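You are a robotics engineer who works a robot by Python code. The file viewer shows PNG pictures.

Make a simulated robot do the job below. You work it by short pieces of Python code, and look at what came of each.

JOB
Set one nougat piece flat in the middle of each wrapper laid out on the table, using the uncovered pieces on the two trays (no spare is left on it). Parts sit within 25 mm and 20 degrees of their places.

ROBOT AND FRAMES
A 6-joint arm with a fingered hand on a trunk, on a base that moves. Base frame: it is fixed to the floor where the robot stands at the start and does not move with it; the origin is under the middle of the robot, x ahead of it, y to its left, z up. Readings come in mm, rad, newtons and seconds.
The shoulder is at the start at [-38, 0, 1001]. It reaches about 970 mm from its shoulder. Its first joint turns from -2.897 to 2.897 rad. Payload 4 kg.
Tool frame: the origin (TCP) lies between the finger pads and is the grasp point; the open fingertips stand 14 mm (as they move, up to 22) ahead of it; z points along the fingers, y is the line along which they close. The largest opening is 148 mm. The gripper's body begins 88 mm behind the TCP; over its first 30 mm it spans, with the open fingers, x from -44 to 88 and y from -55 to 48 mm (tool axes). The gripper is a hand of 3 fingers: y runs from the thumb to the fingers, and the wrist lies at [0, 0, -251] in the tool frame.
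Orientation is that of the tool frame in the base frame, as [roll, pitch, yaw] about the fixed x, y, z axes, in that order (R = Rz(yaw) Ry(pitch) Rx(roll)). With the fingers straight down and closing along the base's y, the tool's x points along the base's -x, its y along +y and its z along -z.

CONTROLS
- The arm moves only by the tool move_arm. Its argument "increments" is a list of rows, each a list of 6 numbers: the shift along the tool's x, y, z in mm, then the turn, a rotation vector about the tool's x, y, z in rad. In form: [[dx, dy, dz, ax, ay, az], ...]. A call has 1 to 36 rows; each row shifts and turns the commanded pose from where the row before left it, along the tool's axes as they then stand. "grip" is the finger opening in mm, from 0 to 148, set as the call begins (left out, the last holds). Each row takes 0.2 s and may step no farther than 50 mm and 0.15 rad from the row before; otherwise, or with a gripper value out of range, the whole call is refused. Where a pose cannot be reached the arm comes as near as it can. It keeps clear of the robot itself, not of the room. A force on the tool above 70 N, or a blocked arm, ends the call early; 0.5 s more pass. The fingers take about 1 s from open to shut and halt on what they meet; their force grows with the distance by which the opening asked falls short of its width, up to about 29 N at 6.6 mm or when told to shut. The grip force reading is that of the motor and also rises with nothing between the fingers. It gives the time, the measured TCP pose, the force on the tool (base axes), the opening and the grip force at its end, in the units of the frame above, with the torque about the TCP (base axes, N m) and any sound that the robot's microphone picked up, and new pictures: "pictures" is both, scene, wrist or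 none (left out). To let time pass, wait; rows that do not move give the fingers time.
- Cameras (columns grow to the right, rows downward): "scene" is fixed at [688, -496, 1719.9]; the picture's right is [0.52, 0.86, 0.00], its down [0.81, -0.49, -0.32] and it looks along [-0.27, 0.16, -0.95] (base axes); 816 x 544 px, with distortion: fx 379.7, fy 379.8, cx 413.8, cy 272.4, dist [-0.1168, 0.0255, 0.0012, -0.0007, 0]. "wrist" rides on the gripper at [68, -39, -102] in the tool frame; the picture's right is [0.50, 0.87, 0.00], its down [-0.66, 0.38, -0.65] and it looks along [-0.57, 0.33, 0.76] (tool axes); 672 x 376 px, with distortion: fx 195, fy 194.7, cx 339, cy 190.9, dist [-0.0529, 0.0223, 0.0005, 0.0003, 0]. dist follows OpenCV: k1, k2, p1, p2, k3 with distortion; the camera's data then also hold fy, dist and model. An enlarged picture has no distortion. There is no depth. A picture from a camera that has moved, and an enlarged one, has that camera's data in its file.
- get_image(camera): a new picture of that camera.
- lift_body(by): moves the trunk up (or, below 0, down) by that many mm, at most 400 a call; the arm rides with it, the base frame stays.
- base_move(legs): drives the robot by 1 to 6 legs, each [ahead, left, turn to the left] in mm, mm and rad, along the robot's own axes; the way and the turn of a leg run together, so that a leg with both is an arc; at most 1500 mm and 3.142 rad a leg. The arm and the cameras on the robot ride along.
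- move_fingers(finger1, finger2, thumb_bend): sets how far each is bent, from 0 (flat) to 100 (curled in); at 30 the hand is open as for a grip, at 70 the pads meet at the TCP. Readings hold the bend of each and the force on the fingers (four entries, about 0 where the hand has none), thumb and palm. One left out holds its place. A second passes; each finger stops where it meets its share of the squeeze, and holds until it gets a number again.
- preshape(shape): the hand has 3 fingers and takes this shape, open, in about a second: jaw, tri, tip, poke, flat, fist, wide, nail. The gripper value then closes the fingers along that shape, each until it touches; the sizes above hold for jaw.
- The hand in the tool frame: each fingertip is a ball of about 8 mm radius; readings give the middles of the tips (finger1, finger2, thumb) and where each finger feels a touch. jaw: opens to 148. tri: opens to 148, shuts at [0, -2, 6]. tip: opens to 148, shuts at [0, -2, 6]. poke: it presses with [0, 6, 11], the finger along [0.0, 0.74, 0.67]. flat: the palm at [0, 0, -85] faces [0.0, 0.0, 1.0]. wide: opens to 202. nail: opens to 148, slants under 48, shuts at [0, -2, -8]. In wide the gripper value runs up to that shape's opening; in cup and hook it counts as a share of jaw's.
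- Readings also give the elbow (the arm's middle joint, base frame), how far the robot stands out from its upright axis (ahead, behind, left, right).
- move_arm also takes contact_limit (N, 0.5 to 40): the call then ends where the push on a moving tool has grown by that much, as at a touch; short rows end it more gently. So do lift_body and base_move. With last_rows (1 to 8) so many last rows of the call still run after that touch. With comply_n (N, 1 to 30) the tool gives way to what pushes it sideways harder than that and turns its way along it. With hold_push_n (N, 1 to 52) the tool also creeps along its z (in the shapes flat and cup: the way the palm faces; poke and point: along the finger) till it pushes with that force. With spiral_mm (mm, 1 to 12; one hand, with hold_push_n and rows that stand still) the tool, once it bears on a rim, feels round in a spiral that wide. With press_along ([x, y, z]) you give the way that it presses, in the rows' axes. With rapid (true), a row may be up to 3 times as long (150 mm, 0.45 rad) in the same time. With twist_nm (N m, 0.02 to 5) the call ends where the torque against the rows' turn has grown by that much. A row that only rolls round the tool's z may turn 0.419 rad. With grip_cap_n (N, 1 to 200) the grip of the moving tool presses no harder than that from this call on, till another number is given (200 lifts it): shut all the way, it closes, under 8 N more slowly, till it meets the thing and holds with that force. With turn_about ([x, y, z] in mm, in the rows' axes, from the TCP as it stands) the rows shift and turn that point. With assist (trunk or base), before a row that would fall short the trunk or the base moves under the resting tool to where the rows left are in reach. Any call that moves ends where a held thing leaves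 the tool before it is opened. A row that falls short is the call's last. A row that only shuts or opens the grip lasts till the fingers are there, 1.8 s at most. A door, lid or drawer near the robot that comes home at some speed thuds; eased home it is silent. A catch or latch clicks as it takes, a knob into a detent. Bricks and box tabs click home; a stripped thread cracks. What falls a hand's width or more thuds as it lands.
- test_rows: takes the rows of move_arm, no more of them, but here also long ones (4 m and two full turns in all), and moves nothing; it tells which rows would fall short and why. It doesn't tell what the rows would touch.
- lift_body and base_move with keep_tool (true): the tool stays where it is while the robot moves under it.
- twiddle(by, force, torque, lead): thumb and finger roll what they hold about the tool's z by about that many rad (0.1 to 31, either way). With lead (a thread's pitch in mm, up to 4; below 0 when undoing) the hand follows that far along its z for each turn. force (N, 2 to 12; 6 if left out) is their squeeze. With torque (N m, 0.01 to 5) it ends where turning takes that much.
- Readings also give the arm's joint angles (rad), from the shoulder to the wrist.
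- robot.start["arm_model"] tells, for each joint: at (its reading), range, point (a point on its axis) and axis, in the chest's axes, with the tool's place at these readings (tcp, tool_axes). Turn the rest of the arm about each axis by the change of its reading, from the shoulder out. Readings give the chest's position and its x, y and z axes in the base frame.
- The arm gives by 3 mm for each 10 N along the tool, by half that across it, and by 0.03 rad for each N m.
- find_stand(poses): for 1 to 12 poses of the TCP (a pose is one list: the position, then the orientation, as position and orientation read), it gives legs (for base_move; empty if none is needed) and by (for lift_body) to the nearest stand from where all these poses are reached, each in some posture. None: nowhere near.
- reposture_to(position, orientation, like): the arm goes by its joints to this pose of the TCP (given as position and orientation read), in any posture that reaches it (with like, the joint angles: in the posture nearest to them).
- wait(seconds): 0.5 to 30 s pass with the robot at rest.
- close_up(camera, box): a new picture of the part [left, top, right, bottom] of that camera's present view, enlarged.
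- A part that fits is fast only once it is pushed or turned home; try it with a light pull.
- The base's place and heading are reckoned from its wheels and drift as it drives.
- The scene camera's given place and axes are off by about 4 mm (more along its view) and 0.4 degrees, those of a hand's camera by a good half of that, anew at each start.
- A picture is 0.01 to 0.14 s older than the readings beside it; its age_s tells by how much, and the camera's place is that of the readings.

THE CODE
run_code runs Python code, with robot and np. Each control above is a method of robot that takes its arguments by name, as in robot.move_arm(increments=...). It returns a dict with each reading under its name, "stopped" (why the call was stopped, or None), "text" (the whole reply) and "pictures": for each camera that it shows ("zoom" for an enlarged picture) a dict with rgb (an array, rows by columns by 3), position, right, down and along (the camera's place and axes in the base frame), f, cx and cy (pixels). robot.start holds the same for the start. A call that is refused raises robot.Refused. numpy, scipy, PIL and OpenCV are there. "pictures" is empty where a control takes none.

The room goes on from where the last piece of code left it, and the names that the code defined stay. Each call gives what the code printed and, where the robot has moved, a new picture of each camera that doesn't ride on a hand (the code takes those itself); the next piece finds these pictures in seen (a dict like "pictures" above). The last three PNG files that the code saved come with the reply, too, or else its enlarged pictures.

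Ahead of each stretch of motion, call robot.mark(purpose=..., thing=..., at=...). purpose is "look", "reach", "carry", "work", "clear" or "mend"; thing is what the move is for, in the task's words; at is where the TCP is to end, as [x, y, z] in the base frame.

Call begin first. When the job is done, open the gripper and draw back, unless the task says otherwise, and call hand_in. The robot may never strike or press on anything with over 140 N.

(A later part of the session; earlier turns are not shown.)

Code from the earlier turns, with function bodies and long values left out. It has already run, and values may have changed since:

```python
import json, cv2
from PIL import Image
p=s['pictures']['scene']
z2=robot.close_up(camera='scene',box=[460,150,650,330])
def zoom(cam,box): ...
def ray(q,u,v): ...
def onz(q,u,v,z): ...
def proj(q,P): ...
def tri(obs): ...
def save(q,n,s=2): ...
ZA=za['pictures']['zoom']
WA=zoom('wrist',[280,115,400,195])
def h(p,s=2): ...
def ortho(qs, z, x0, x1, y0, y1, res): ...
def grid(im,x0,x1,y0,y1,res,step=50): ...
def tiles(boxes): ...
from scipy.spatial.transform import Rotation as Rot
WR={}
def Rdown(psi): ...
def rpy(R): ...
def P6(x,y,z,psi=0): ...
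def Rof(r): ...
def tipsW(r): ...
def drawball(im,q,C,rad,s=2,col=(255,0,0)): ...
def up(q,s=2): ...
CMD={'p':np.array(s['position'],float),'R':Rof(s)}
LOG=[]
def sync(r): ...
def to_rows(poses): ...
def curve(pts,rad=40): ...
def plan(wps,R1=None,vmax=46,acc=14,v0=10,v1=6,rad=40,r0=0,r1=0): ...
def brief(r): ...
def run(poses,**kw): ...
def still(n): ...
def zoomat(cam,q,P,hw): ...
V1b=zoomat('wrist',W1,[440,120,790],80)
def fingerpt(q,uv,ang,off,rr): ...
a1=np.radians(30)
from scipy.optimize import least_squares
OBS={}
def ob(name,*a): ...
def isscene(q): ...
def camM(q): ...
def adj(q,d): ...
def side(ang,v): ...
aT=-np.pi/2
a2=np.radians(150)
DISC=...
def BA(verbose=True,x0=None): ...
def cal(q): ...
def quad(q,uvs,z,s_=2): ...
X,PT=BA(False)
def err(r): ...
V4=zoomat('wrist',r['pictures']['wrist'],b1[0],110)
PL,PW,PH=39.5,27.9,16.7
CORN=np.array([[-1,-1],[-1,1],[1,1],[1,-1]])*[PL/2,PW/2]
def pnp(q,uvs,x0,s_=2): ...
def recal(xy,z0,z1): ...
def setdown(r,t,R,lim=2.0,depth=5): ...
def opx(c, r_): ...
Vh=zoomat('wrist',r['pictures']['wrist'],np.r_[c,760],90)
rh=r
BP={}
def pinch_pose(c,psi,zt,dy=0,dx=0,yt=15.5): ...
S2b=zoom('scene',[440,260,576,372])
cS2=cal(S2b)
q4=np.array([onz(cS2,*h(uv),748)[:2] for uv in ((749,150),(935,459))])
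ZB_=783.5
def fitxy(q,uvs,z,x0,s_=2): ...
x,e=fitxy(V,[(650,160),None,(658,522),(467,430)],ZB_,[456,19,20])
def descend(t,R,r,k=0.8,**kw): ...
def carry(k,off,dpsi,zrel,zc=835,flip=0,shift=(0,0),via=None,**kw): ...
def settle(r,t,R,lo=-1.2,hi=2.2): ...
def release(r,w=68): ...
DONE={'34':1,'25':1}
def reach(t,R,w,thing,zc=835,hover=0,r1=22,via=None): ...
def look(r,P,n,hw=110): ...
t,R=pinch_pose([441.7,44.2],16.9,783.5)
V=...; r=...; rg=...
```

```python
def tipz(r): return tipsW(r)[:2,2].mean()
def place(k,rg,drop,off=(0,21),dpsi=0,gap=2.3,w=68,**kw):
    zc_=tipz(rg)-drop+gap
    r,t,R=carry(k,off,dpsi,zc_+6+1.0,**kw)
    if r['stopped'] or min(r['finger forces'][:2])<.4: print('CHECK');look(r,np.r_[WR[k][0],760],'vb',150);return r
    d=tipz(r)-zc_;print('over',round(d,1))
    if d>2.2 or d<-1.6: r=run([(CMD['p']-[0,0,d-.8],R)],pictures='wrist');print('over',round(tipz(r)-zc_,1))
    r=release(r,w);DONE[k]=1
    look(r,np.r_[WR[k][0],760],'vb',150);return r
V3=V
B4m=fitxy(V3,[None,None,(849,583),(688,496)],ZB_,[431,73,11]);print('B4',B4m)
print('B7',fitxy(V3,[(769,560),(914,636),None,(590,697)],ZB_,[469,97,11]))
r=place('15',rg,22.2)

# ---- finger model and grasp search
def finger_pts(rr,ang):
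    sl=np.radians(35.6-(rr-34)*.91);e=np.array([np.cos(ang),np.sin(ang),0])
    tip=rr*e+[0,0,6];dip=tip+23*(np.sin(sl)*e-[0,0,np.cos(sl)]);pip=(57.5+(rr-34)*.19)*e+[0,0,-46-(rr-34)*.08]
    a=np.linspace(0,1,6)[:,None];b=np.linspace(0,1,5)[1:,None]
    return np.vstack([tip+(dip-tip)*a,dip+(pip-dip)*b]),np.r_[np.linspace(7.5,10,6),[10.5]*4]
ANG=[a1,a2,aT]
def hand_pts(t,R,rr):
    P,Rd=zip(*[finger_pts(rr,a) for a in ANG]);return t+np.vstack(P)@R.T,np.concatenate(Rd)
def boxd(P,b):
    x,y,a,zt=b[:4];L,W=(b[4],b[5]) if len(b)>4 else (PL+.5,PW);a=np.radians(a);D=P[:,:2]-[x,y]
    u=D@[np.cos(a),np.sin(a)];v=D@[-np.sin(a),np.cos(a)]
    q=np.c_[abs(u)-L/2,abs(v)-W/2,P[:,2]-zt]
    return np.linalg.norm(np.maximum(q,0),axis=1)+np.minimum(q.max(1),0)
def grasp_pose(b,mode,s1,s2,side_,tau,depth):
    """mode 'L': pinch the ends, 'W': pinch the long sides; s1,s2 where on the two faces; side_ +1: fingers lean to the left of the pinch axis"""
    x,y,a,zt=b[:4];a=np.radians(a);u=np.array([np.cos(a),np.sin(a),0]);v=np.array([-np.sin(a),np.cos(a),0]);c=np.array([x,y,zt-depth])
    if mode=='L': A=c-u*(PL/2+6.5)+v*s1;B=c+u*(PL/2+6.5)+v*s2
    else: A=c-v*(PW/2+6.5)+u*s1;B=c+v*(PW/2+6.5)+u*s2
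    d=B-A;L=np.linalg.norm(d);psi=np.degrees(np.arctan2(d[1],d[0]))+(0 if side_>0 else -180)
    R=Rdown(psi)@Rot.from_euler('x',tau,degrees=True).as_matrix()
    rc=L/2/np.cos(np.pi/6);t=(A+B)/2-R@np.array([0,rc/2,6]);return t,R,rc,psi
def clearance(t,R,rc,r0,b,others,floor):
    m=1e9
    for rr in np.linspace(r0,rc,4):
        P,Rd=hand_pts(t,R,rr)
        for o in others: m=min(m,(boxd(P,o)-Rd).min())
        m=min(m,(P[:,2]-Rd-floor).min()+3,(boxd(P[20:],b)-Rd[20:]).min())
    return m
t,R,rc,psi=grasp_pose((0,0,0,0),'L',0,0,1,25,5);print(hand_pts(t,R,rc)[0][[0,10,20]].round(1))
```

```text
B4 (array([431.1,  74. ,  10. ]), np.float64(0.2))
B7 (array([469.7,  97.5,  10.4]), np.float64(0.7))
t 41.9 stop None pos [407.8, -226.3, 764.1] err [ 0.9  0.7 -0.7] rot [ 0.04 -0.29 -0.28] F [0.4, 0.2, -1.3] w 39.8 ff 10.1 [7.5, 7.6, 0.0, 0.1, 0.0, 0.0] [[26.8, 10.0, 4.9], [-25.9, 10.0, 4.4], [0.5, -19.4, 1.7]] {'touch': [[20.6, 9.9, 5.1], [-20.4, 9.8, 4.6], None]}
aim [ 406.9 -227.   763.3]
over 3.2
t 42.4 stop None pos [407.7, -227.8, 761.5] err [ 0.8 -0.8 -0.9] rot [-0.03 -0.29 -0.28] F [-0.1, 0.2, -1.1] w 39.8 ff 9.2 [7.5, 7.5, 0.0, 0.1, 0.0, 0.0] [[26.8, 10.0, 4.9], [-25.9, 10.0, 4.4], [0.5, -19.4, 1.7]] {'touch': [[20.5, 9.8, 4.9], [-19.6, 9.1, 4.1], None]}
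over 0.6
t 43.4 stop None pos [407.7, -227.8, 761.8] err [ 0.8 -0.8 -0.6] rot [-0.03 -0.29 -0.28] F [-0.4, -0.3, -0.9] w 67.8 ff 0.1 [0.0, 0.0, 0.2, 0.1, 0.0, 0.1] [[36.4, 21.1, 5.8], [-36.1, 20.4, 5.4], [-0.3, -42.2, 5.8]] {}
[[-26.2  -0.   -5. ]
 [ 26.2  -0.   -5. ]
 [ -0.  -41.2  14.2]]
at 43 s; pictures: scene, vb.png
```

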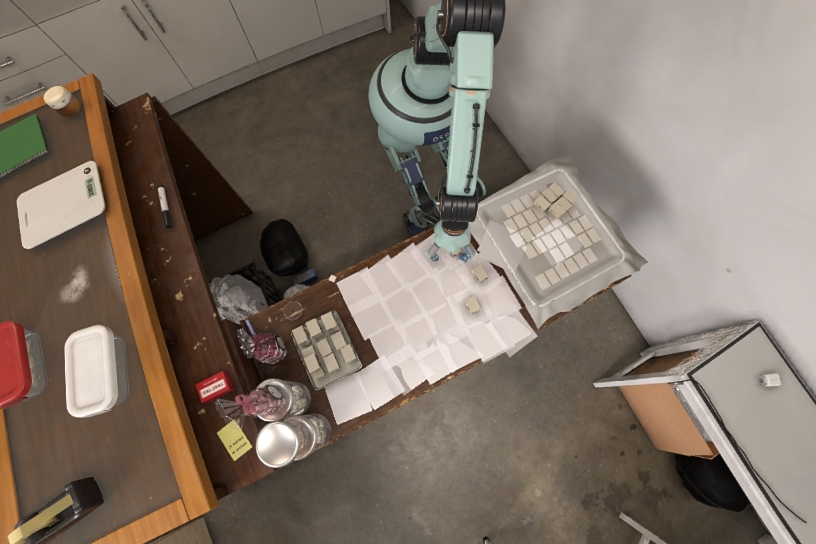

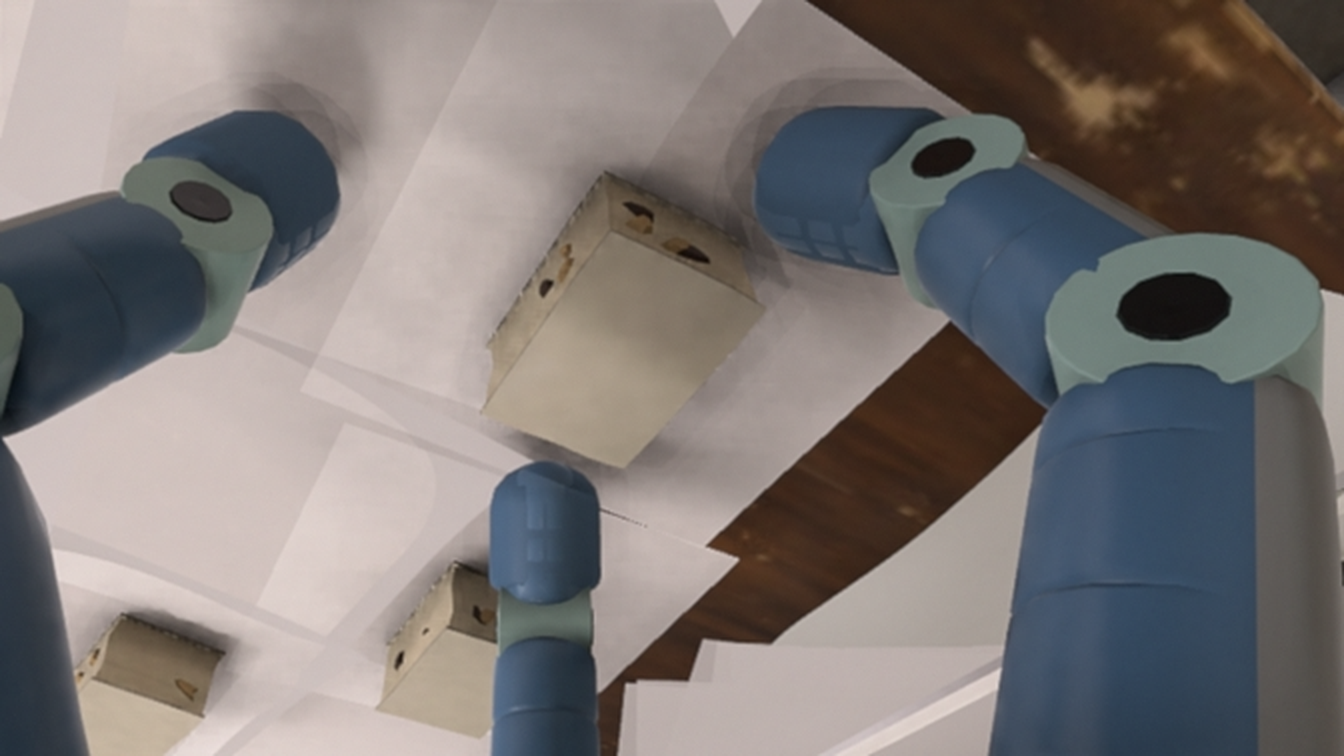

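```python
Vl=zoomat('wrist',r['pictures']['wrist'],np.r_[WR['15'][0],760],150)
print(pnp(Vl,[(612,230),(765,307),(625,468),(481,411)],[406,-206,761,0,0,0]),WR['15'][:2])
BX={'B4':(431.2,73.5,11,783),'B5':(422.7,105.3,6.3,783),'B6':(418.6,134,6.2,783),'B7':(469.6,97.5,11,783),'B8':(465,125.7,11,783),'B9':(458,154.3,11.8,783)}
rimB=[(500,190,-2.8,776,290,9),(361,40,-2.8,776,9,300)]
cz2=cal(z2['pictures']['zoom'])
print([onz(cz2,*uv,775).round(0) for uv in ((440,92),(520,205),(595,300),(390,78),(250,150))])
def search(b,others,floor,modes='LW',taus=(0,15,25,35),top=4,depth=5,pre=(6,),S=(-8,-4,0,4,8),sides=(1,-1)):
    out=[]
    for mode in modes:
        for s1 in S:
            for s2 in S:
                if abs(s1-s2)>(16 if mode=='L' else 12): continue
                for sd in sides:
                    for tau in taus:
                        t,R,rc,psi=grasp_pose(b,mode,s1,s2,sd,tau,depth)
                        c=clearance(t,R,rc,rc+pre[0],b,others,floor)
                        out.append((round(min(c,5)-.12*abs(s1+s2)/2-.05*abs(s1-s2)-.02*tau,2),round(c,1),mode,s1,s2,sd,tau,round(psi)))
    out.sort(reverse=True);return out[:top]
for n in BX:
    print(n,search(BX[n],[v for k,v in BX.items() if k!=n]+rimB,765.5,top=5))
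```

```text
(array([ 4.095e+02, -2.132e+02,  7.590e+02, -1.300e+00, -1.600e+00,
        3.000e-01]), np.float64(0.9)) (array([ 406.74708082, -206.03927977]), np.float64(0.4822446563797129))
[array([402., 200., 775.]), array([541., 188., 775.]), array([655., 184., 775.]), array([363., 167., 775.]), array([357.,  -1., 775.])]
B4 [(np.float64(1.48), np.float64(2.8), 'L', 8, -8, -1, 25, -186), (np.float64(1.44), np.float64(2.8), 'L', 4, -8, -1, 25, -182), (np.float64(1.4), np.float64(2.8), 'L', 0, -8, -1, 25, -178), (np.float64(1.36), np.float64(2.8), 'L', -4, -8, -1, 25, -173), (np.float64(1.32), np.float64(2.8), 'L', -8, -8, -1, 25, -169)]
B5 [(np.float64(-9.91), np.float64(-9.9), 'L', 0, 0, 1, 0, 6), (np.float64(-10.41), np.float64(-10.4), 'L', 0, 0, -1, 0, -174), (np.float64(-10.47), np.float64(-10.0), 'L', -4, 0, -1, 0, -169), (np.float64(-10.51), np.float64(-9.6), 'L', -8, 0, -1, 0, -165), (np.float64(-10.61), np.float64(-10.1), 'L', -4, -4, 1, 0, 6)]
B6 [(np.float64(-9.68), np.float64(-9.2), 'L', 4, 0, 1, 0, 2), (np.float64(-10.07), np.float64(-10.1), 'L', 0, 0, -1, 0, -174), (np.float64(-10.11), np.float64(-9.2), 'L', 8, 0, 1, 0, -2), (np.float64(-10.13), np.float64(-9.7), 'L', -4, 0, -1, 0, -169), (np.float64(-10.17), np.float64(-9.3), 'L', -8, 0, -1, 0, -165)]
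B7 [(np.float64(-9.25), np.float64(-9.2), 'L', 0, 0, 1, 0, 11), (np.float64(-9.62), np.float64(-9.2), 'L', -4, 4, 1, 0, 20), (np.float64(-9.66), np.float64(-9.2), 'L', -4, 0, 1, 0, 15), (np.float64(-9.68), np.float64(-9.2), 'L', 0, 4, 1, 0, 15), (np.float64(-9.7), np.float64(-9.2), 'L', -4, -4, 1, 0, 11)]
B8 [(np.float64(-9.25), np.float64(-9.2), 'L', 0, 0, 1, 0, 11), (np.float64(-9.45), np.float64(-9.0), 'L', 4, 0, -1, 0, -173), (np.float64(-9.6), np.float64(-9.2), 'L', 0, 4, 1, 0, 15), (np.float64(-9.61), np.float64(-9.2), 'L', 4, -4, -1, 0, -178), (np.float64(-9.64), np.float64(-9.2), 'L', 4, 4, -1, 0, -169)]
B9 [(np.float64(-1.3), np.float64(-0.2), 'L', 8, -8, 1, 15, -5), (np.float64(-1.42), np.float64(-0.1), 'L', 8, -8, 1, 25, -5), (np.float64(-1.46), np.float64(-0.1), 'L', 8, -4, 1, 25, -1), (np.float64(-1.5), np.float64(-0.1), 'L', 8, 0, 1, 25, 3), (np.float64(-1.54), np.float64(-0.1), 'L', 8, 4, 1, 25, 7)]
at 43 s; pictures: 114_zoom.png
```

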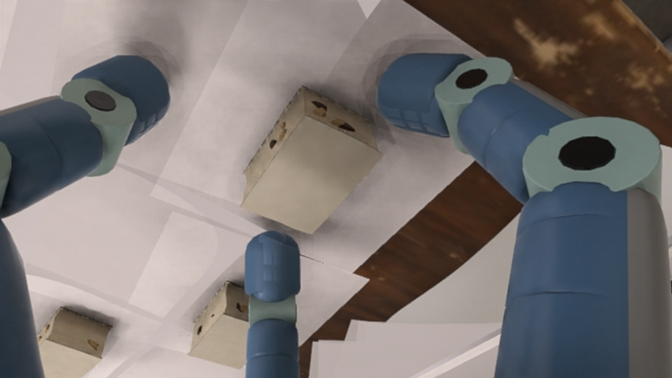

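```python
rimB=[(500,191.5,-3.2,776,290,9),(358,40,2.0,776,9,300)]
def fmt(l): return [tuple(float(v) if isinstance(v,np.floating) else v for v in x) for x in l]
S=(-10,-7,-3,0,3,7,10)
print('B4 +1',fmt(search(BX['B4'],[v for k,v in BX.items() if k!='B4']+rimB,765.5,modes='L',sides=(1,),S=S,depth=4.5,pre=(5,))))
rem=dict(BX)
for n in ('B4','B9','B6','B8','B5','B7'):
    b=rem.pop(n)
    for sd in (1,-1): print(n,fmt(search(b,list(rem.values())+rimB,765.5,S=S,depth=4.5,pre=(5,),sides=(sd,),top=3,taus=(0,15,25))))
```

```text
B4 +1 [(0.43, 1.5, 'L', 3, -10, 1, 0, -3), (-0.12, 1.0, 'L', 0, -10, 1, 0, 0), (-0.67, 0.5, 'L', -3, -10, 1, 0, 3), (-1.37, -0.2, 'L', -7, -10, 1, 0, 8)]
B4 [(0.43, 1.5, 'L', 3, -10, 1, 0, -3), (-0.12, 1.0, 'L', 0, -10, 1, 0, 0), (-0.67, 0.5, 'L', -3, -10, 1, 0, 3)]
B4 [(3.21, 4.8, 'L', 3, -10, -1, 25, -183), (3.18, 4.8, 'L', 0, -10, -1, 25, -180), (3.15, 4.8, 'L', -3, -10, -1, 25, -177)]
B9 [(0.3, 1.9, 'L', 10, -3, 1, 25, -2), (0.27, 1.9, 'L', 10, 0, 1, 25, 1), (0.24, 1.9, 'L', 10, 3, 1, 25, 4)]
B9 [(-3.1, -2.0, 'L', 10, -3, -1, 0, -182), (-3.6, -2.5, 'L', 10, 0, -1, 0, -179), (-4.08, -3.0, 'L', 10, 3, -1, 0, -176)]
B6 [(1.75, 3.3, 'L', -3, 10, 1, 25, 20), (1.72, 3.3, 'L', 0, 10, 1, 25, 17), (1.69, 3.3, 'L', 3, 10, 1, 25, 14)]
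B6 [(-1.71, -0.6, 'L', -3, 10, -1, 0, -160), (-3.55, -2.5, 'L', 0, 10, -1, 0, -163), (-3.77, -3.1, 'L', -7, 7, -1, 0, -159)]
B8 [(0.43, 2.0, 'L', 10, -3, 1, 25, -3), (0.4, 2.0, 'L', 10, 0, 1, 25, 0), (0.37, 2.0, 'L', 10, 3, 1, 25, 3)]
B8 [(-2.86, -1.8, 'L', 10, -3, -1, 0, -183), (-3.36, -2.3, 'L', 10, 0, -1, 0, -180), (-3.85, -2.7, 'L', 10, 3, -1, 0, -177)]
B5 [(3.76, 6.0, 'W', 3, -7, 1, 25, 110), (3.76, 5.8, 'W', 7, -3, 1, 25, 110), (3.4, 5.7, 'W', 10, 0, 1, 25, 110)]
B5 [(5.0, 7.9, 'W', 0, 0, -1, 0, -84), (4.7, 7.9, 'W', -3, 3, -1, 0, -92), (4.7, 7.7, 'W', 3, -3, -1, 0, -75)]
B7 [(5.0, 8.5, 'L', 0, 0, 1, 0, 11), (5.0, 7.9, 'W', 0, 0, 1, 0, 101), (4.7, 8.5, 'L', 3, -3, 1, 0, 4)]
B7 [(5.0, 8.5, 'L', 0, 0, -1, 0, -169), (5.0, 7.9, 'W', 0, 0, -1, 0, -79), (4.7, 8.5, 'L', 3, -3, -1, 0, -176)]
at 43 s; pictures: none, as the robot has not moved
```

```python
ZB_=783.
x,e=fitxy(V3,[(601,165),(823,268),(628,500),(425,433)],ZB_+1,[441,40,17]);print('held B3 in tool',Rof(rg).T@(np.r_[x[:2],784]-rg['position']),x,e)
def overlay(r,boxes,P,n,hw=110,tips=True):
    V=zoomat('wrist',r['pictures']['wrist'],P,hw);im=up(V);c=cal(V)
    for b in boxes:
        a=np.radians(b[2]);M=np.array([[np.cos(a),-np.sin(a)],[np.sin(a),np.cos(a)]])
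        uv=(proj(c,np.c_[np.array(b[:2])+CORN@M.T,np.full(4,b[3])])+.5)*2-.5
        for u in uv: cv2.circle(im,(int(round(u[0])),int(round(u[1]))),4,(255,0,0),1,cv2.LINE_AA)
    if tips:
        for C in tipsW(r):
            u=(proj(c,np.r_[C[:2],boxes[0][3]])+.5)*2-.5;cv2.drawMarker(im,(int(u[0]),int(u[1])),(0,255,0),cv2.MARKER_CROSS,10,1)
    Image.fromarray(im).save(n+'.png');return V
t,R,rc,psi=grasp_pose(BX['B4'],'L',4,-9,1,0,5);print(t,rc,psi,clearance(t,R,rc,rc+5,BX['B4'],[v for k,v in BX.items() if k!='B4'],765.5))
r=reach(t,R,57,'nougat piece on the big tray',hover=18,r1=10)
V=overlay(r,list(BX.values()),np.r_[BX['B4'][:2],783],'va',120)
```

```text
held B3 in tool [-2.75984121  9.52224685 -3.15754517] [444.3  39.6  19. ] 0.8
[430.88498997  55.45287212 784.        ] 31.2263243647621 -2.9077778098547107 0.3945181569834073
t 46.3 stop None pos [431.2, 55.1, 800.4] err [ 0.3 -0.4 -1.6] rot [-0.03 -0.06 -0.05] F [0.2, 1.0, 0.8] w 56.3 ff 0.1 [0.0, 0.0, 0.0, 0.1, 0.1, 0.1] [[30.8, 18.0, 5.8], [-31.6, 18.2, 5.9], [-0.1, -36.6, 6.0]] {}
aim [430.9  55.5 784. ]
at 46 s; pictures: scene, va.png
```

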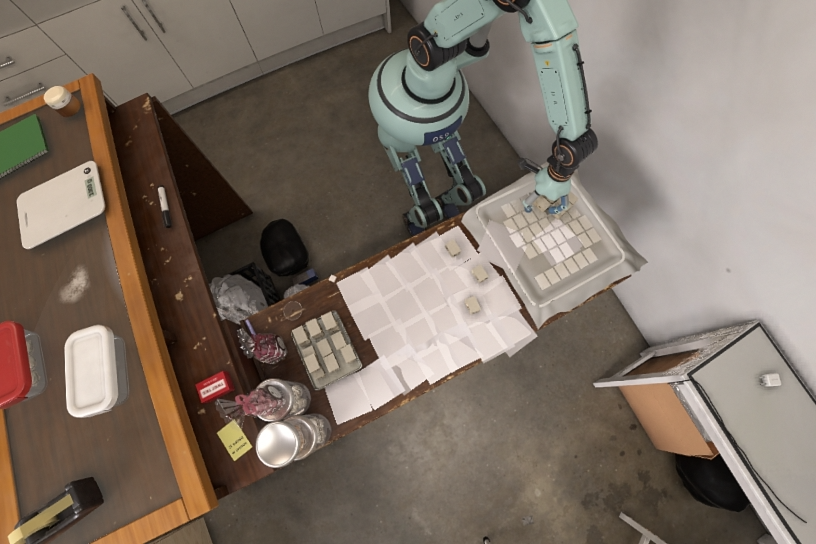

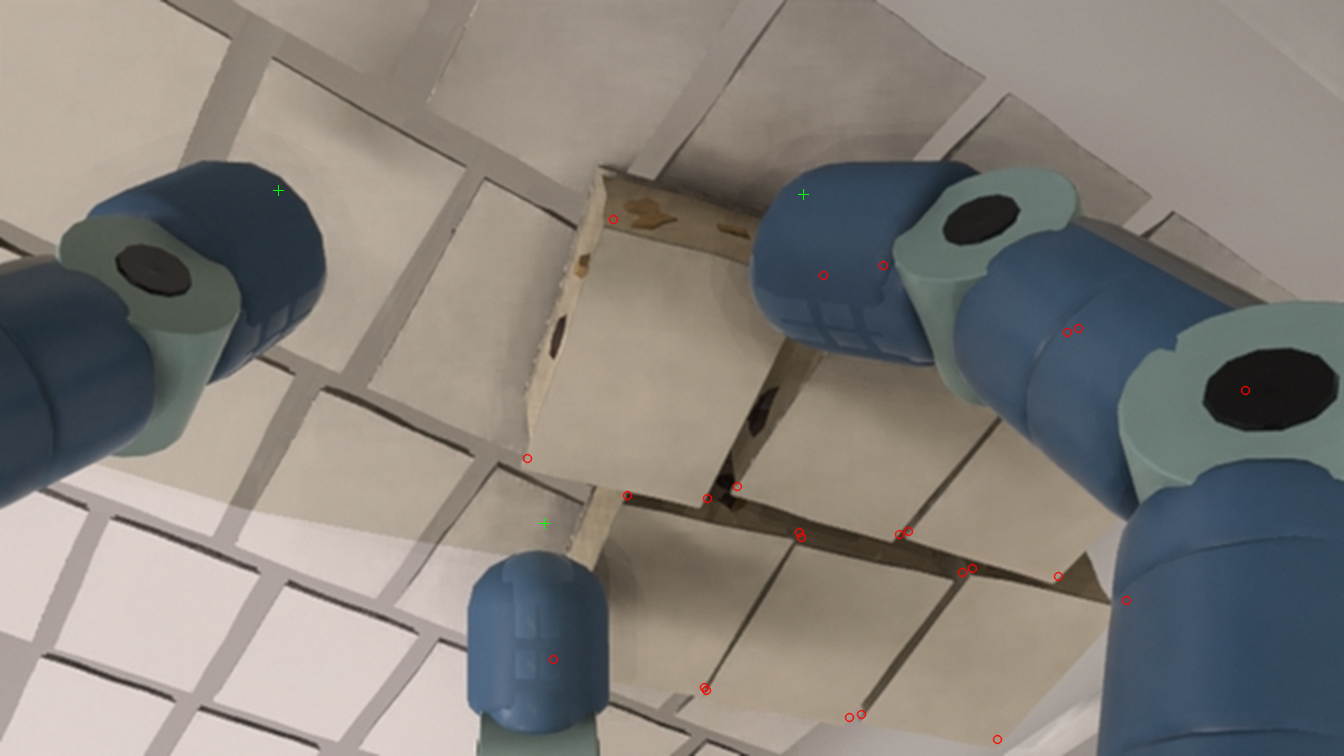

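```python
V5=V;r5=r
ob('B4nl',V5,(606,227),ZA,(589,436),WA,(690,208));ob('B4fl',V5,(522,467),WA,(634,372),ZA,(733,557),V3,(688,496));ob('B4fr',V5,(700,507),WA,(752,410),ZA,(819,479),V3,(849,583))
ob('B7nr',V5,(794,541),V3,(914,636));ob('B7nl',V5,(623,503),V3,(769,560),V1b,(443,216),ZA,(790,522));ob('B7fr',V5,(702,690));ob('B9nl',V5,(967,578));ob('B9fl',V5,(857,720))
ob('B5fl',V5,(731,495),V3,(886,574),WA,(774,400),ZA,(815,458));ob('B5fr',V5,(896,543),V3,(1011,659),WA,(888,444))
ob('B1nl',V3x:=None) if False else None
# held views: (picture, corners, reading)
rB1=LOG[3];rH=rh
HELD=[(V4,[(583,168),(808,267),(618,494),(418,430)],rB1),(Vh,[(637,168),(905,295),(667,570),(425,485)],rh),(V3,[(601,165),(823,268),(628,500),(425,433)],rg)]
print(rB1['touch'],rh['touch'],rg['touch'])
def BA2():
    keys=sorted({tuple(np.round(q['position'],1)) for o in OBS.values() for q,_ in o if not isscene(q)})
    n0=22+6*len(keys)
    def cam(q,x):
        if isscene(q): return adj(q,x[:6])
        k=keys.index(tuple(np.round(q['position'],1)));return adj(q,x[6:12]+x[22+6*k:28+6*k])
    def res(x,out=None):
        e=[x[:6]/[3,3,5,.3,.3,.3],x[6:12]/[2,2,2,.2,.2,.2],x[22:n0]/np.tile([.25,.25,.25,.04,.04,.04],len(keys)),(x[20:22]-[9,10])/1.5];PP={};cc={}
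        for n,o in OBS.items():
            oo=[(cc.setdefault(id(q),None) or cc.__setitem__(id(q),cam(q,x)) or cc[id(q)],*uv) for q,uv in o];P,_=tri(oo);PP[n]=P
            ee=np.concatenate([proj(c,P)-[u,v] for c,u,v in oo]);e.append(ee/.7)
            if out is not None: out[n]=(P,ee)
        for q,uv,rr,ang,n,k in DISC:
            P=x[12+2*k]*np.array([np.cos(ang),np.sin(ang),0])+[0,0,x[13+2*k]]+n*x[20+k%2]
            P=np.array(rr['position'])+Rof(rr)@P;c=cam(q,x)
            e.append((proj(c,P)-h(uv))*np.linalg.norm(P-c['position'])/q['f']/.7)
        L,W=x[n0:n0+2]
        for a,b,d in (('B1nl','B1fl',L),('B1nr','B1fr',L),('B1nl','B1nr',W),('B1fl','B1fr',W),('B4nl','B4fl',L),('B4fl','B4fr',W),('B7nr','B7fr',L),('B7nl','B7nr',W),('B5fl','B5fr',W)):
            e.append([(np.linalg.norm(PP[a]-PP[b])-d)/.35])
        for i,(q,uv,rr) in enumerate(HELD):
            y=x[n0+2+6*i:n0+8+6*i];Rm=Rot.from_euler('xyz',y[3:],degrees=True).as_matrix()
            P=y[:3]+(np.c_[CORN/[PL,PW]*[L,W],np.zeros(4)]*[-1,1,1])@Rm.T
            e.append((proj(adj(q,x[6:12]),np.array(rr['position'])+P@Rof(rr).T)-np.array([h(u) for u in uv])).ravel()/.9)
            e.append([(y[0]-(rr['touch'][0][0]+rr['touch'][1][0]+rr['fingertips'][0][0]+rr['fingertips'][1][0])/4)/.4,y[4]/1.5])
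        return np.concatenate(e)
    x=np.zeros(n0+2+6*len(HELD));x[:22]=X[:22];x[n0:n0+2]=PL,PW
    for i in range(len(HELD)): x[n0+2+6*i:n0+5+6*i]=0,13,-2
    so=least_squares(res,x,loss='soft_l1',max_nfev=25);out={};res(so.x,out)
    sd=np.sqrt(np.diag(np.linalg.inv(so.jac.T@so.jac)))
    print('scene',so.x[:6].round(2),sd[:6].round(2));print('wrist',so.x[6:12].round(2),sd[6:12].round(2));print(so.x[12:22].round(1),so.cost,so.x[n0:n0+2].round(2));print(so.x[n0+2:].reshape(-1,6).round(1))
    return so.x,out
import time;t0=time.time();X,PT=BA2();print(time.time()-t0)
for n,(P,ee) in PT.items():
    if n[0] in 'BW' or n in('c1nl','d4nl'): print(n,P.round(1),abs(ee).max().round(1))
```

```text
[[20.1, 10.7, 4.5], [-19.7, 9.6, 6.0], None] [[20.4, 13.8, 6.2], [-20.2, 13.8, 5.4], None] [[20.7, 10.0, 5.1], [-20.4, 9.3, 4.0], None]
scene [ 0.17  5.32 -4.32 -0.23 -0.53 -0.06] [1.97 3.25 3.45 0.16 0.14 0.12]
wrist [ 0.36  0.66  0.66  0.18 -0.03  0.05] [0.57 1.45 1.6  0.1  0.11 0.14]
[ 78.9 -18.1  67.  -49.7  47.5 -12.5  57.8 -45.3   9.   10.2] 105.39248749943948 [39.24 27.68]
[[ 0.4 10.4 -1.2  2.8 -1.1 -2.4]
 [-0.2 16.7 -0.6  1.2 -1.2 -2. ]
 [-1.2  8.6 -3.9  4.7 -1.4 -0.7]]
14.757375001907349
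c1nl [461.7 -62.5 765.2] 0.5
d4nl [513.   43.2 764.7] 0.6
B1nl [459.7 -28.2 782. ] 0.7
B1nr [448.5  -2.8 783.1] 1.3
B1fr [484.3  12.8 784.5] 1.0
B1fl [495.9 -12.6 783.4] 2.0
B7nr [447.8 106.7 783.7] 1.2
B7fr [485.8 114.2 783.8] 1.5
B7fl [491.4  87.  783.3] 2.8
B9nl [441.8 136.2 783.5] 1.1
B9fl [479.5 143.9 783.4] 1.8
B9fr [474.2 171.9 783.4] 1.1
B6nr [397.  145.1 783.9] 0.1
B6fr [436.4 149.3 784.1] 0.3
W15nr [ 354.2 -159.4  744.4] 1.1
B4nl [414.5  54.6 783.8] 1.9
B4fl [453.5  63.2 783.3] 1.0
B4fr [448.2  90.  784. ] 1.0
B7nl [453.1  79.4 783.3] 1.0
B5fl [443.8  92.7 783.7] 1.3
B5fr [440.9 120.9 783.6] 0.2
at 46 s; pictures: none, as the robot has not moved
```

```python
PL,PW=39.3,27.7;CORN=np.array([[-1,-1],[-1,1],[1,1],[1,-1]])*[PL/2,PW/2];ZB_=783.6;cs=cal(p)
def fitmulti(views,z,x0):
    pts=[(i,onz(cal(q),*h(u),z)[:2],w_) for q,uvs,w_ in views for i,u in enumerate(uvs) if u is not None]
    def f(x):
        a=np.radians(x[2]);M=np.array([[np.cos(a),-np.sin(a)],[np.sin(a),np.cos(a)]]);return np.concatenate([(x[:2]+M@CORN[i]-P)*w_ for i,P,w_ in pts])
    so=least_squares(f,x0);return tuple(float(v) for v in so.x.round(1))+(z,),abs(so.fun).max().round(1)
WAq={'B4':[(690,208),(820,249),(752,410),(634,372)],'B5':[(859,245),(978,295),(888,444),(774,400)],'B6':[(987,294),(1099,341),(1003,484),(895,440)],
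 'B7':[None,(818,438),(757,577),(646,548)],'B8':[(822,442),(934,477),(866,611),(757,580)],'B9':[(942,475),(1053,507),(985,637),(877,604)]}
V5q={'B4':[(606,227),None,(700,507),(522,467)],'B5':[None,None,(896,543),(731,495)],'B6':[None,None,(1054,584),(902,542)],'B7':[(623,503),(794,541),(702,690),None],'B8':[(799,543),(956,579),(845,721),(705,691)],'B9':[(967,578),None,(990,748),(857,720)]}
for n in BX:
    BX[n],e=fitmulti([(WA,WAq[n],.6),(V5,V5q[n],1)],ZB_,BX[n][:3]);print(n,BX[n],e)
def descend(t,R,r,k=0.7,lim=4,**kw):
    e=err(r)*k;tg=t-e;p0=CMD['p'];n=max(3,int(np.ceil((p0[2]-tg[2])/4.5)))
    ps=[(np.r_[tg[:2],p0[2]+(tg[2]-p0[2])*f],R) for f in np.r_[np.linspace(0,.93,n)[1:],1]]
    r=run(ps,contact_limit=lim,pictures='wrist',**kw);print('off aim',(np.array(r['position'])-t).round(1));return r
t,R,rc,psi=grasp_pose(BX['B4'],'L',4,-9,1,0,5.5);print(t,rc,psi,clearance(t,R,rc,rc+5,BX['B4'],[v for k,v in BX.items() if k!='B4'],765.5))
r=descend(t,R,r)
V=overlay(r,list(BX.values()),np.r_[BX['B4'][:2],783],'va',120)
if not r['stopped'] and np.abs(np.array(r['position'])-t).max()<2.5:
    r=run(still(1),grip=37,pictures='wrist');rg=r;V=overlay(r,list(BX.values()),np.r_[BX['B4'][:2],783],'vb',120)
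```

```text
B4 (431.4, 72.5, 11.2, 783.6) 0.6
B5 (422.8, 104.8, 6.1, 783.6) 0.7
B6 (418.6, 133.6, 5.9, 783.6) 1.1
B7 (469.6, 97.0, 11.8, 783.6) 0.7
B8 (464.5, 124.9, 10.4, 783.6) 0.7
B9 (458.2, 153.7, 11.3, 783.6) 1.1
[431.136774    54.50851795 784.1       ] 31.114251825597012 -2.7588864768837755 0.6617016694004967
t 47.4 stop None pos [431.0, 54.5, 784.0] err [ 0.1 -0.3 -1.2] rot [-0.03 -0.06 -0.2 ] F [-0.4, -0.3, 0.1] w 56.3 ff 0.0 [0.0, 0.0, 0.0, 0.0, 0.0, 0.1] [[30.8, 18.0, 5.8], [-31.6, 18.2, 5.9], [-0.1, -36.6, 6.0]] {}
off aim [-0.1 -0.  -0.1]
t 48.7 stop None pos [431.0, 54.5, 784.0] err [ 0.1 -0.3 -1.2] rot [-0.03 -0.06 -0.2 ] F [-0.1, 0.4, 0.2] w 41.1 ff 9.5 [7.6, 7.7, 0.0, 0.1, 0.1, 0.0] [[26.5, 10.0, 5.7], [-27.0, 9.1, 4.6], [0.0, -19.8, 3.7]] {'touch': [[19.4, 12.4, 5.5], [-21.6, 8.7, 5.5], None]}
at 49 s; pictures: scene, va.png, vb.png
```

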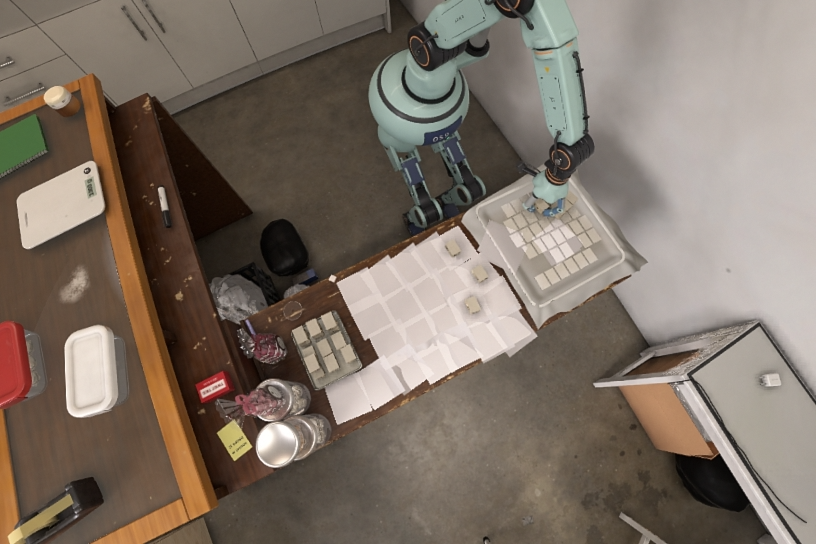

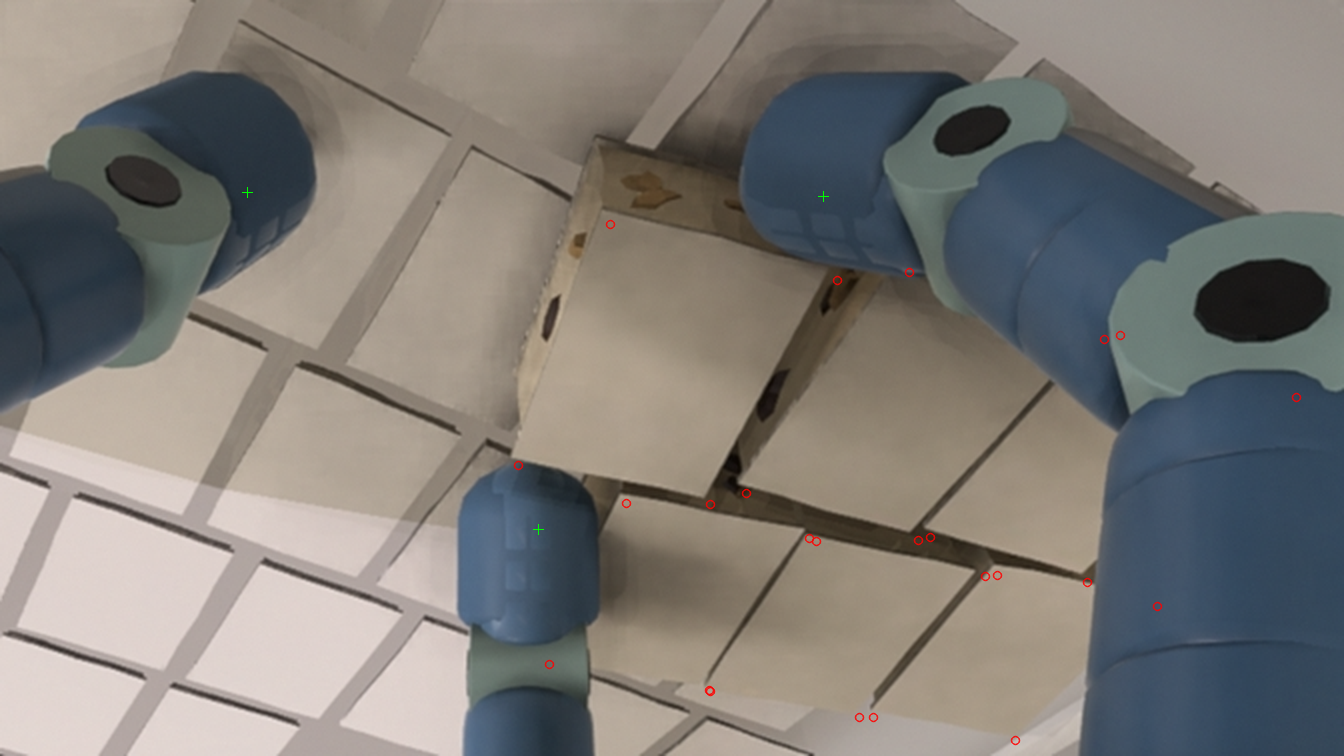

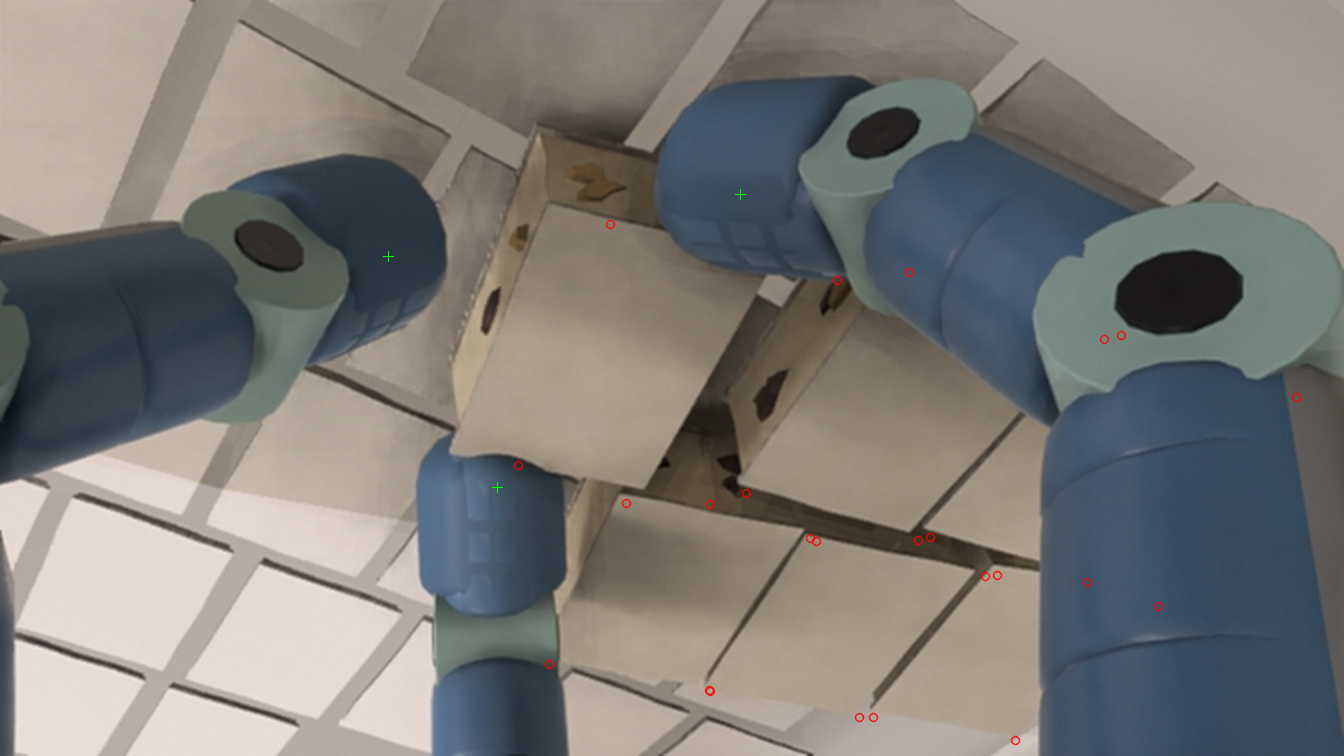

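```python
x,e=fitxy(V,[(548,201),None,(645,490),(450,452)],ZB_+1,[431,66,11]);o_=Rof(rg).T@(np.r_[x[:2],784]-rg['position']);print(x,e,o_)
r=place('24',rg,22.2,off=(o_[0],o_[1]+6),dpsi=x[2]+2.9,gap=2.6)
rem={k:v for k,v in BX.items() if k not in('B4','B9')}
t,R,rc,psi=grasp_pose(BX['B9'],'L',10,-1,1,22,5);print(t,rc,psi,clearance(t,R,rc,rc+5,BX['B9'],list(rem.values())+rimB,765.5))
if '24' in DONE:
    r=reach(t,R,57,'nougat piece on the big tray',hover=20,r1=10,zc=842)
    V=overlay(r,[BX['B9']]+list(rem.values()),np.r_[BX['B9'][:2],783],'va',120)
```

```text
[432.1  63.6   9.1] 0.6 [-6.29251127e-01  9.14461773e+00 -3.09577602e-03]
t 51.6 stop None pos [487.8, -269.1, 767.4] err [-0.8  2.4 -0.3] rot [-0.05 -0.05 -0.09] F [-0.3, 0.9, 0.0] w 41.1 ff 10.5 [7.7, 7.6, 0.0, 0.1, 0.0, 0.1] [[26.5, 10.0, 5.7], [-27.0, 9.1, 4.6], [0.0, -19.8, 3.7]] {'touch': [[19.5, 11.6, 4.6], [-21.9, 8.6, 5.7], None]}
aim [ 488.6 -271.5  766.2]
over 3.0
t 52.1 stop None pos [486.9, -271.7, 765.1] err [-1.7 -0.2 -0.4] rot [-0.08 -0.16 -0.09] F [0.0, -0.1, -0.5] w 41.1 ff 9.6 [7.5, 7.6, 0.1, 0.0, 0.1, 0.0] [[26.5, 10.0, 5.7], [-27.0, 9.1, 4.6], [0.0, -19.8, 3.7]] {'touch': [[19.6, 11.4, 5.0], [-21.9, 8.3, 5.3], None]}
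over 0.7
t 53.1 stop None pos [486.8, -271.6, 765.4] err [-1.8 -0.1 -0.1] rot [-0.08 -0.16 -0.09] F [-0.2, 0.6, 0.9] w 68.3 ff 0.1 [0.1, 0.1, 0.0, 0.0, 0.0, 0.0] [[37.4, 20.7, 6.2], [-37.2, 20.9, 6.3], [0.2, -41.8, 6.3]] {}
[457.19669451 146.05639617 789.94254558] 30.856063693651304 -0.5776151989604237 2.067629420031908
t 56.4 stop None pos [458.9, 145.6, 810.9] err [ 1.7 -0.5  1. ] rot [ 0.02 -0.17 -0.26] F [-0.3, 0.1, 0.6] w 56.8 ff 0.0 [0.0, 0.0, 0.1, 0.0, 0.0, 0.1] [[30.9, 17.9, 6.0], [-30.8, 17.7, 5.6], [-0.1, -36.3, 6.1]] {}
aim [457.2 146.1 789.9]
at 56 s; pictures: scene, vb.png, va.png
```

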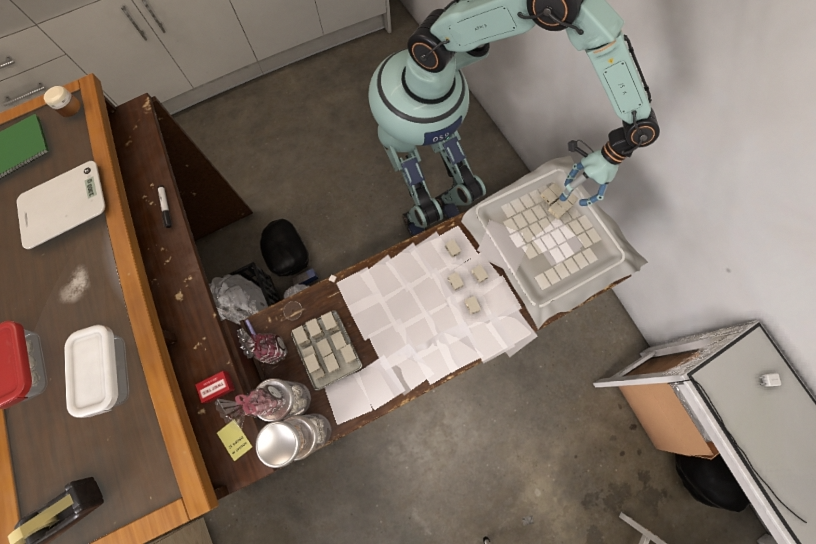

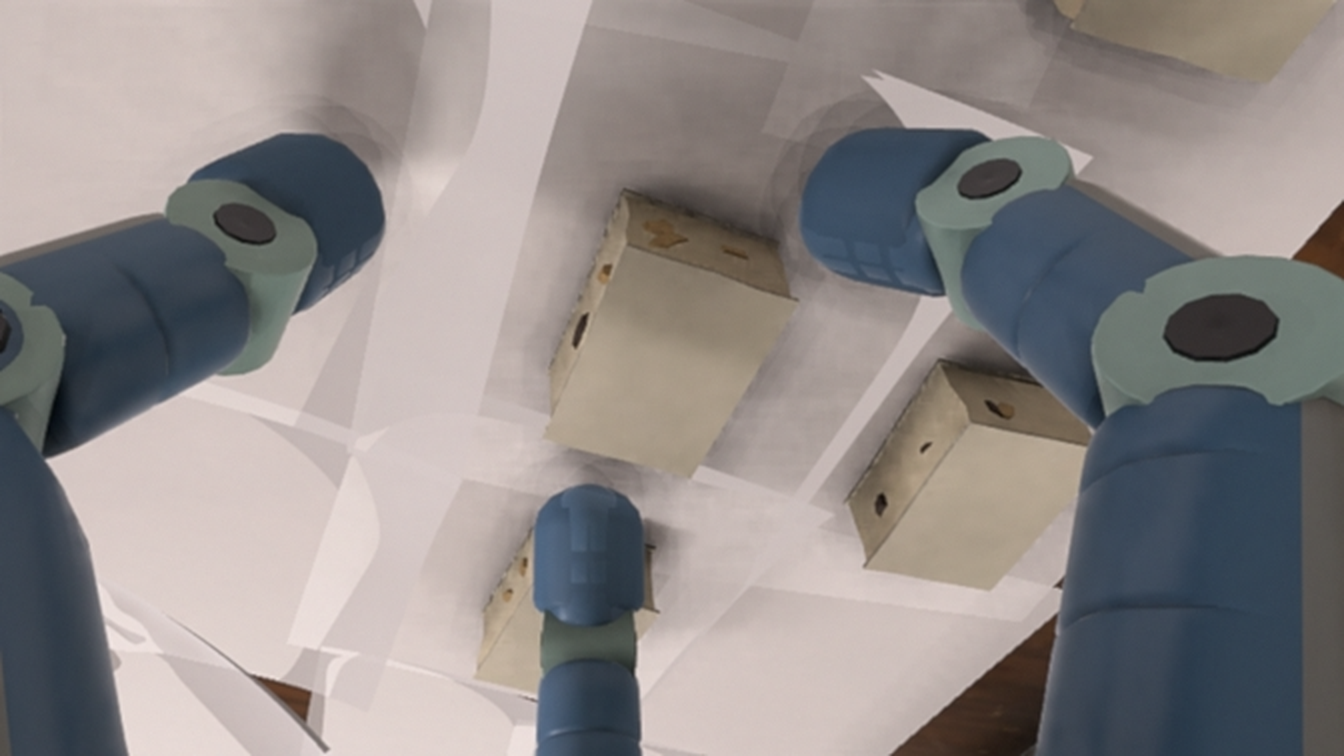

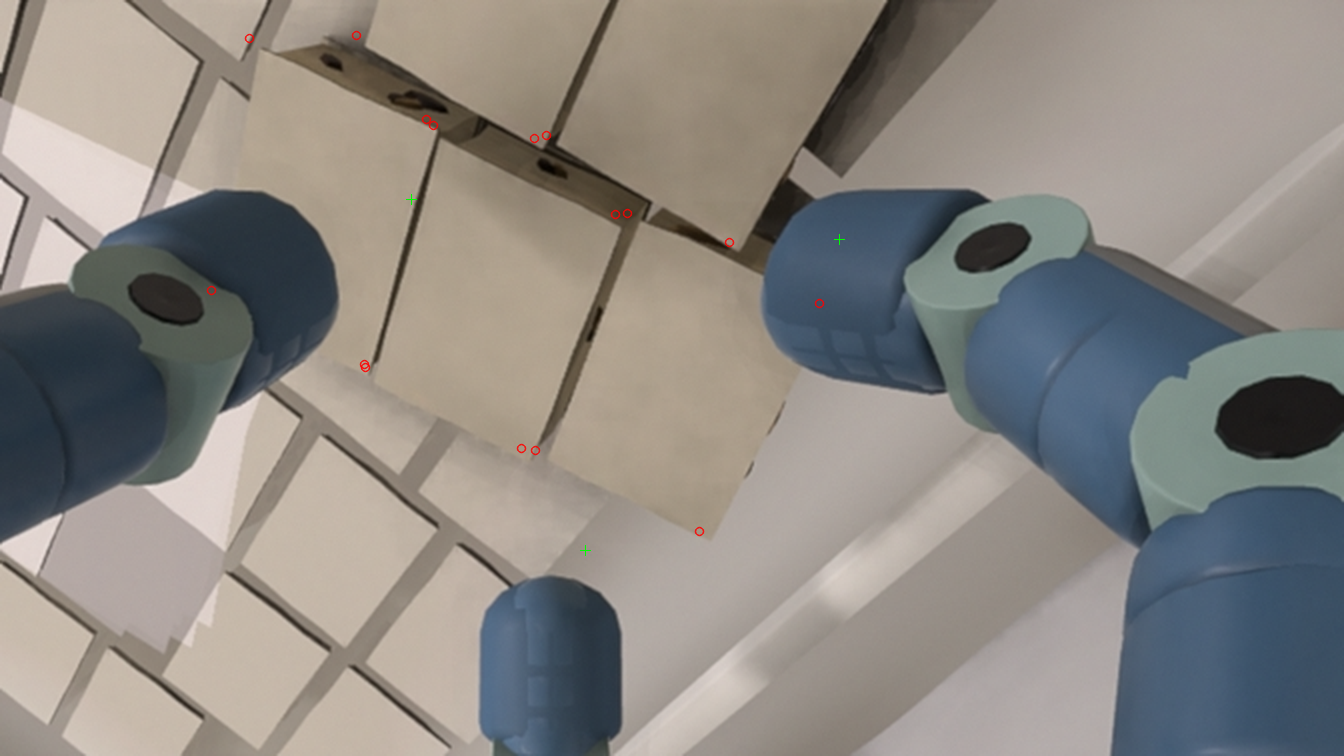

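```python
print('wall',[onz(cs,*uv,0).round(0) for uv in ((437,60),(528,168),(630,320))],r['stands out'])
Vq={'B9':[(638,221),None,(711,540),(545,460)],'B8':[(441,137),(623,225),(531,461),(373,378)],'B6':[None,None,(739,251),(554,144)],'B5':[None,None,(543,149),(362,46)],'B7':[(260,48),(437,130),(370,376),None]}
for n in Vq:
    BX[n],e=fitmulti([(V,Vq[n],1)],ZB_,BX[n][:3]);print(n,BX[n],e)
BX.pop('B4')
t,R,rc,psi=grasp_pose(BX['B9'],'L',10,-1,1,22,5.5);print(t,rc,psi,clearance(t,R,rc,rc+5,BX['B9'],[v for k,v in BX.items() if k!='B9']+rimB,765.5))
r=descend(t,R,r)
V=overlay(r,list(BX.values()),np.r_[BX['B9'][:2],783],'va',120)
if not r['stopped'] and np.abs(np.array(r['position'])-t).max()<2.5:
    r=run(still(1),grip=37,pictures='wrist');rg=r;V=overlay(r,list(BX.values()),np.r_[BX['B9'][:2],783],'vb',120)
```

```text
wall [array([-915.,  612.,    0.]), array([  4., 610.,  -0.]), array([928., 540.,   0.])] [527.0, 316.0, 357.0, 260.0]
B9 (458.3, 155.7, 11.8, 783.6) 0.3
B8 (465.3, 126.8, 10.8, 783.6) 0.3
B6 (418.9, 135.1, 6.2, 783.6) 0.1
B5 (423.5, 106.2, 6.6, 783.6) 0.2
B7 (470.1, 98.8, 11.0, 783.6) 0.4
[457.36343489 148.04793184 789.44254558] 30.85606369365126 -0.07761519896041175 2.274816414128944
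t 57.8 stop None pos [456.3, 149.3, 788.0] err [ 0.1  0.9 -0.8] rot [ 0.08 -0.17 -0.13] F [0.0, 0.3, -0.2] w 56.8 ff 0.1 [0.1, 0.1, 0.0, 0.1, 0.0, 0.0] [[30.9, 17.9, 6.0], [-30.8, 17.7, 5.6], [-0.1, -36.3, 6.1]] {}
off aim [-1.1  1.3 -1.4]
t 63.0 stop None pos [456.3, 149.2, 788.0] err [ 0.1  0.8 -0.8] rot [ 0.08 -0.17 -0.13] F [0.3, 1.0, -0.8] w 41.6 ff 9.9 [7.6, 7.5, 0.1, 0.0, 0.0, 0.0] [[25.1, 10.0, 4.0], [-27.3, 11.3, 4.6], [0.5, -19.8, 3.3]] {'touch': [[19.1, 10.5, 3.9], [-22.4, 10.1, 5.5], None]}
at 63 s; pictures: scene, va.png, vb.png
```

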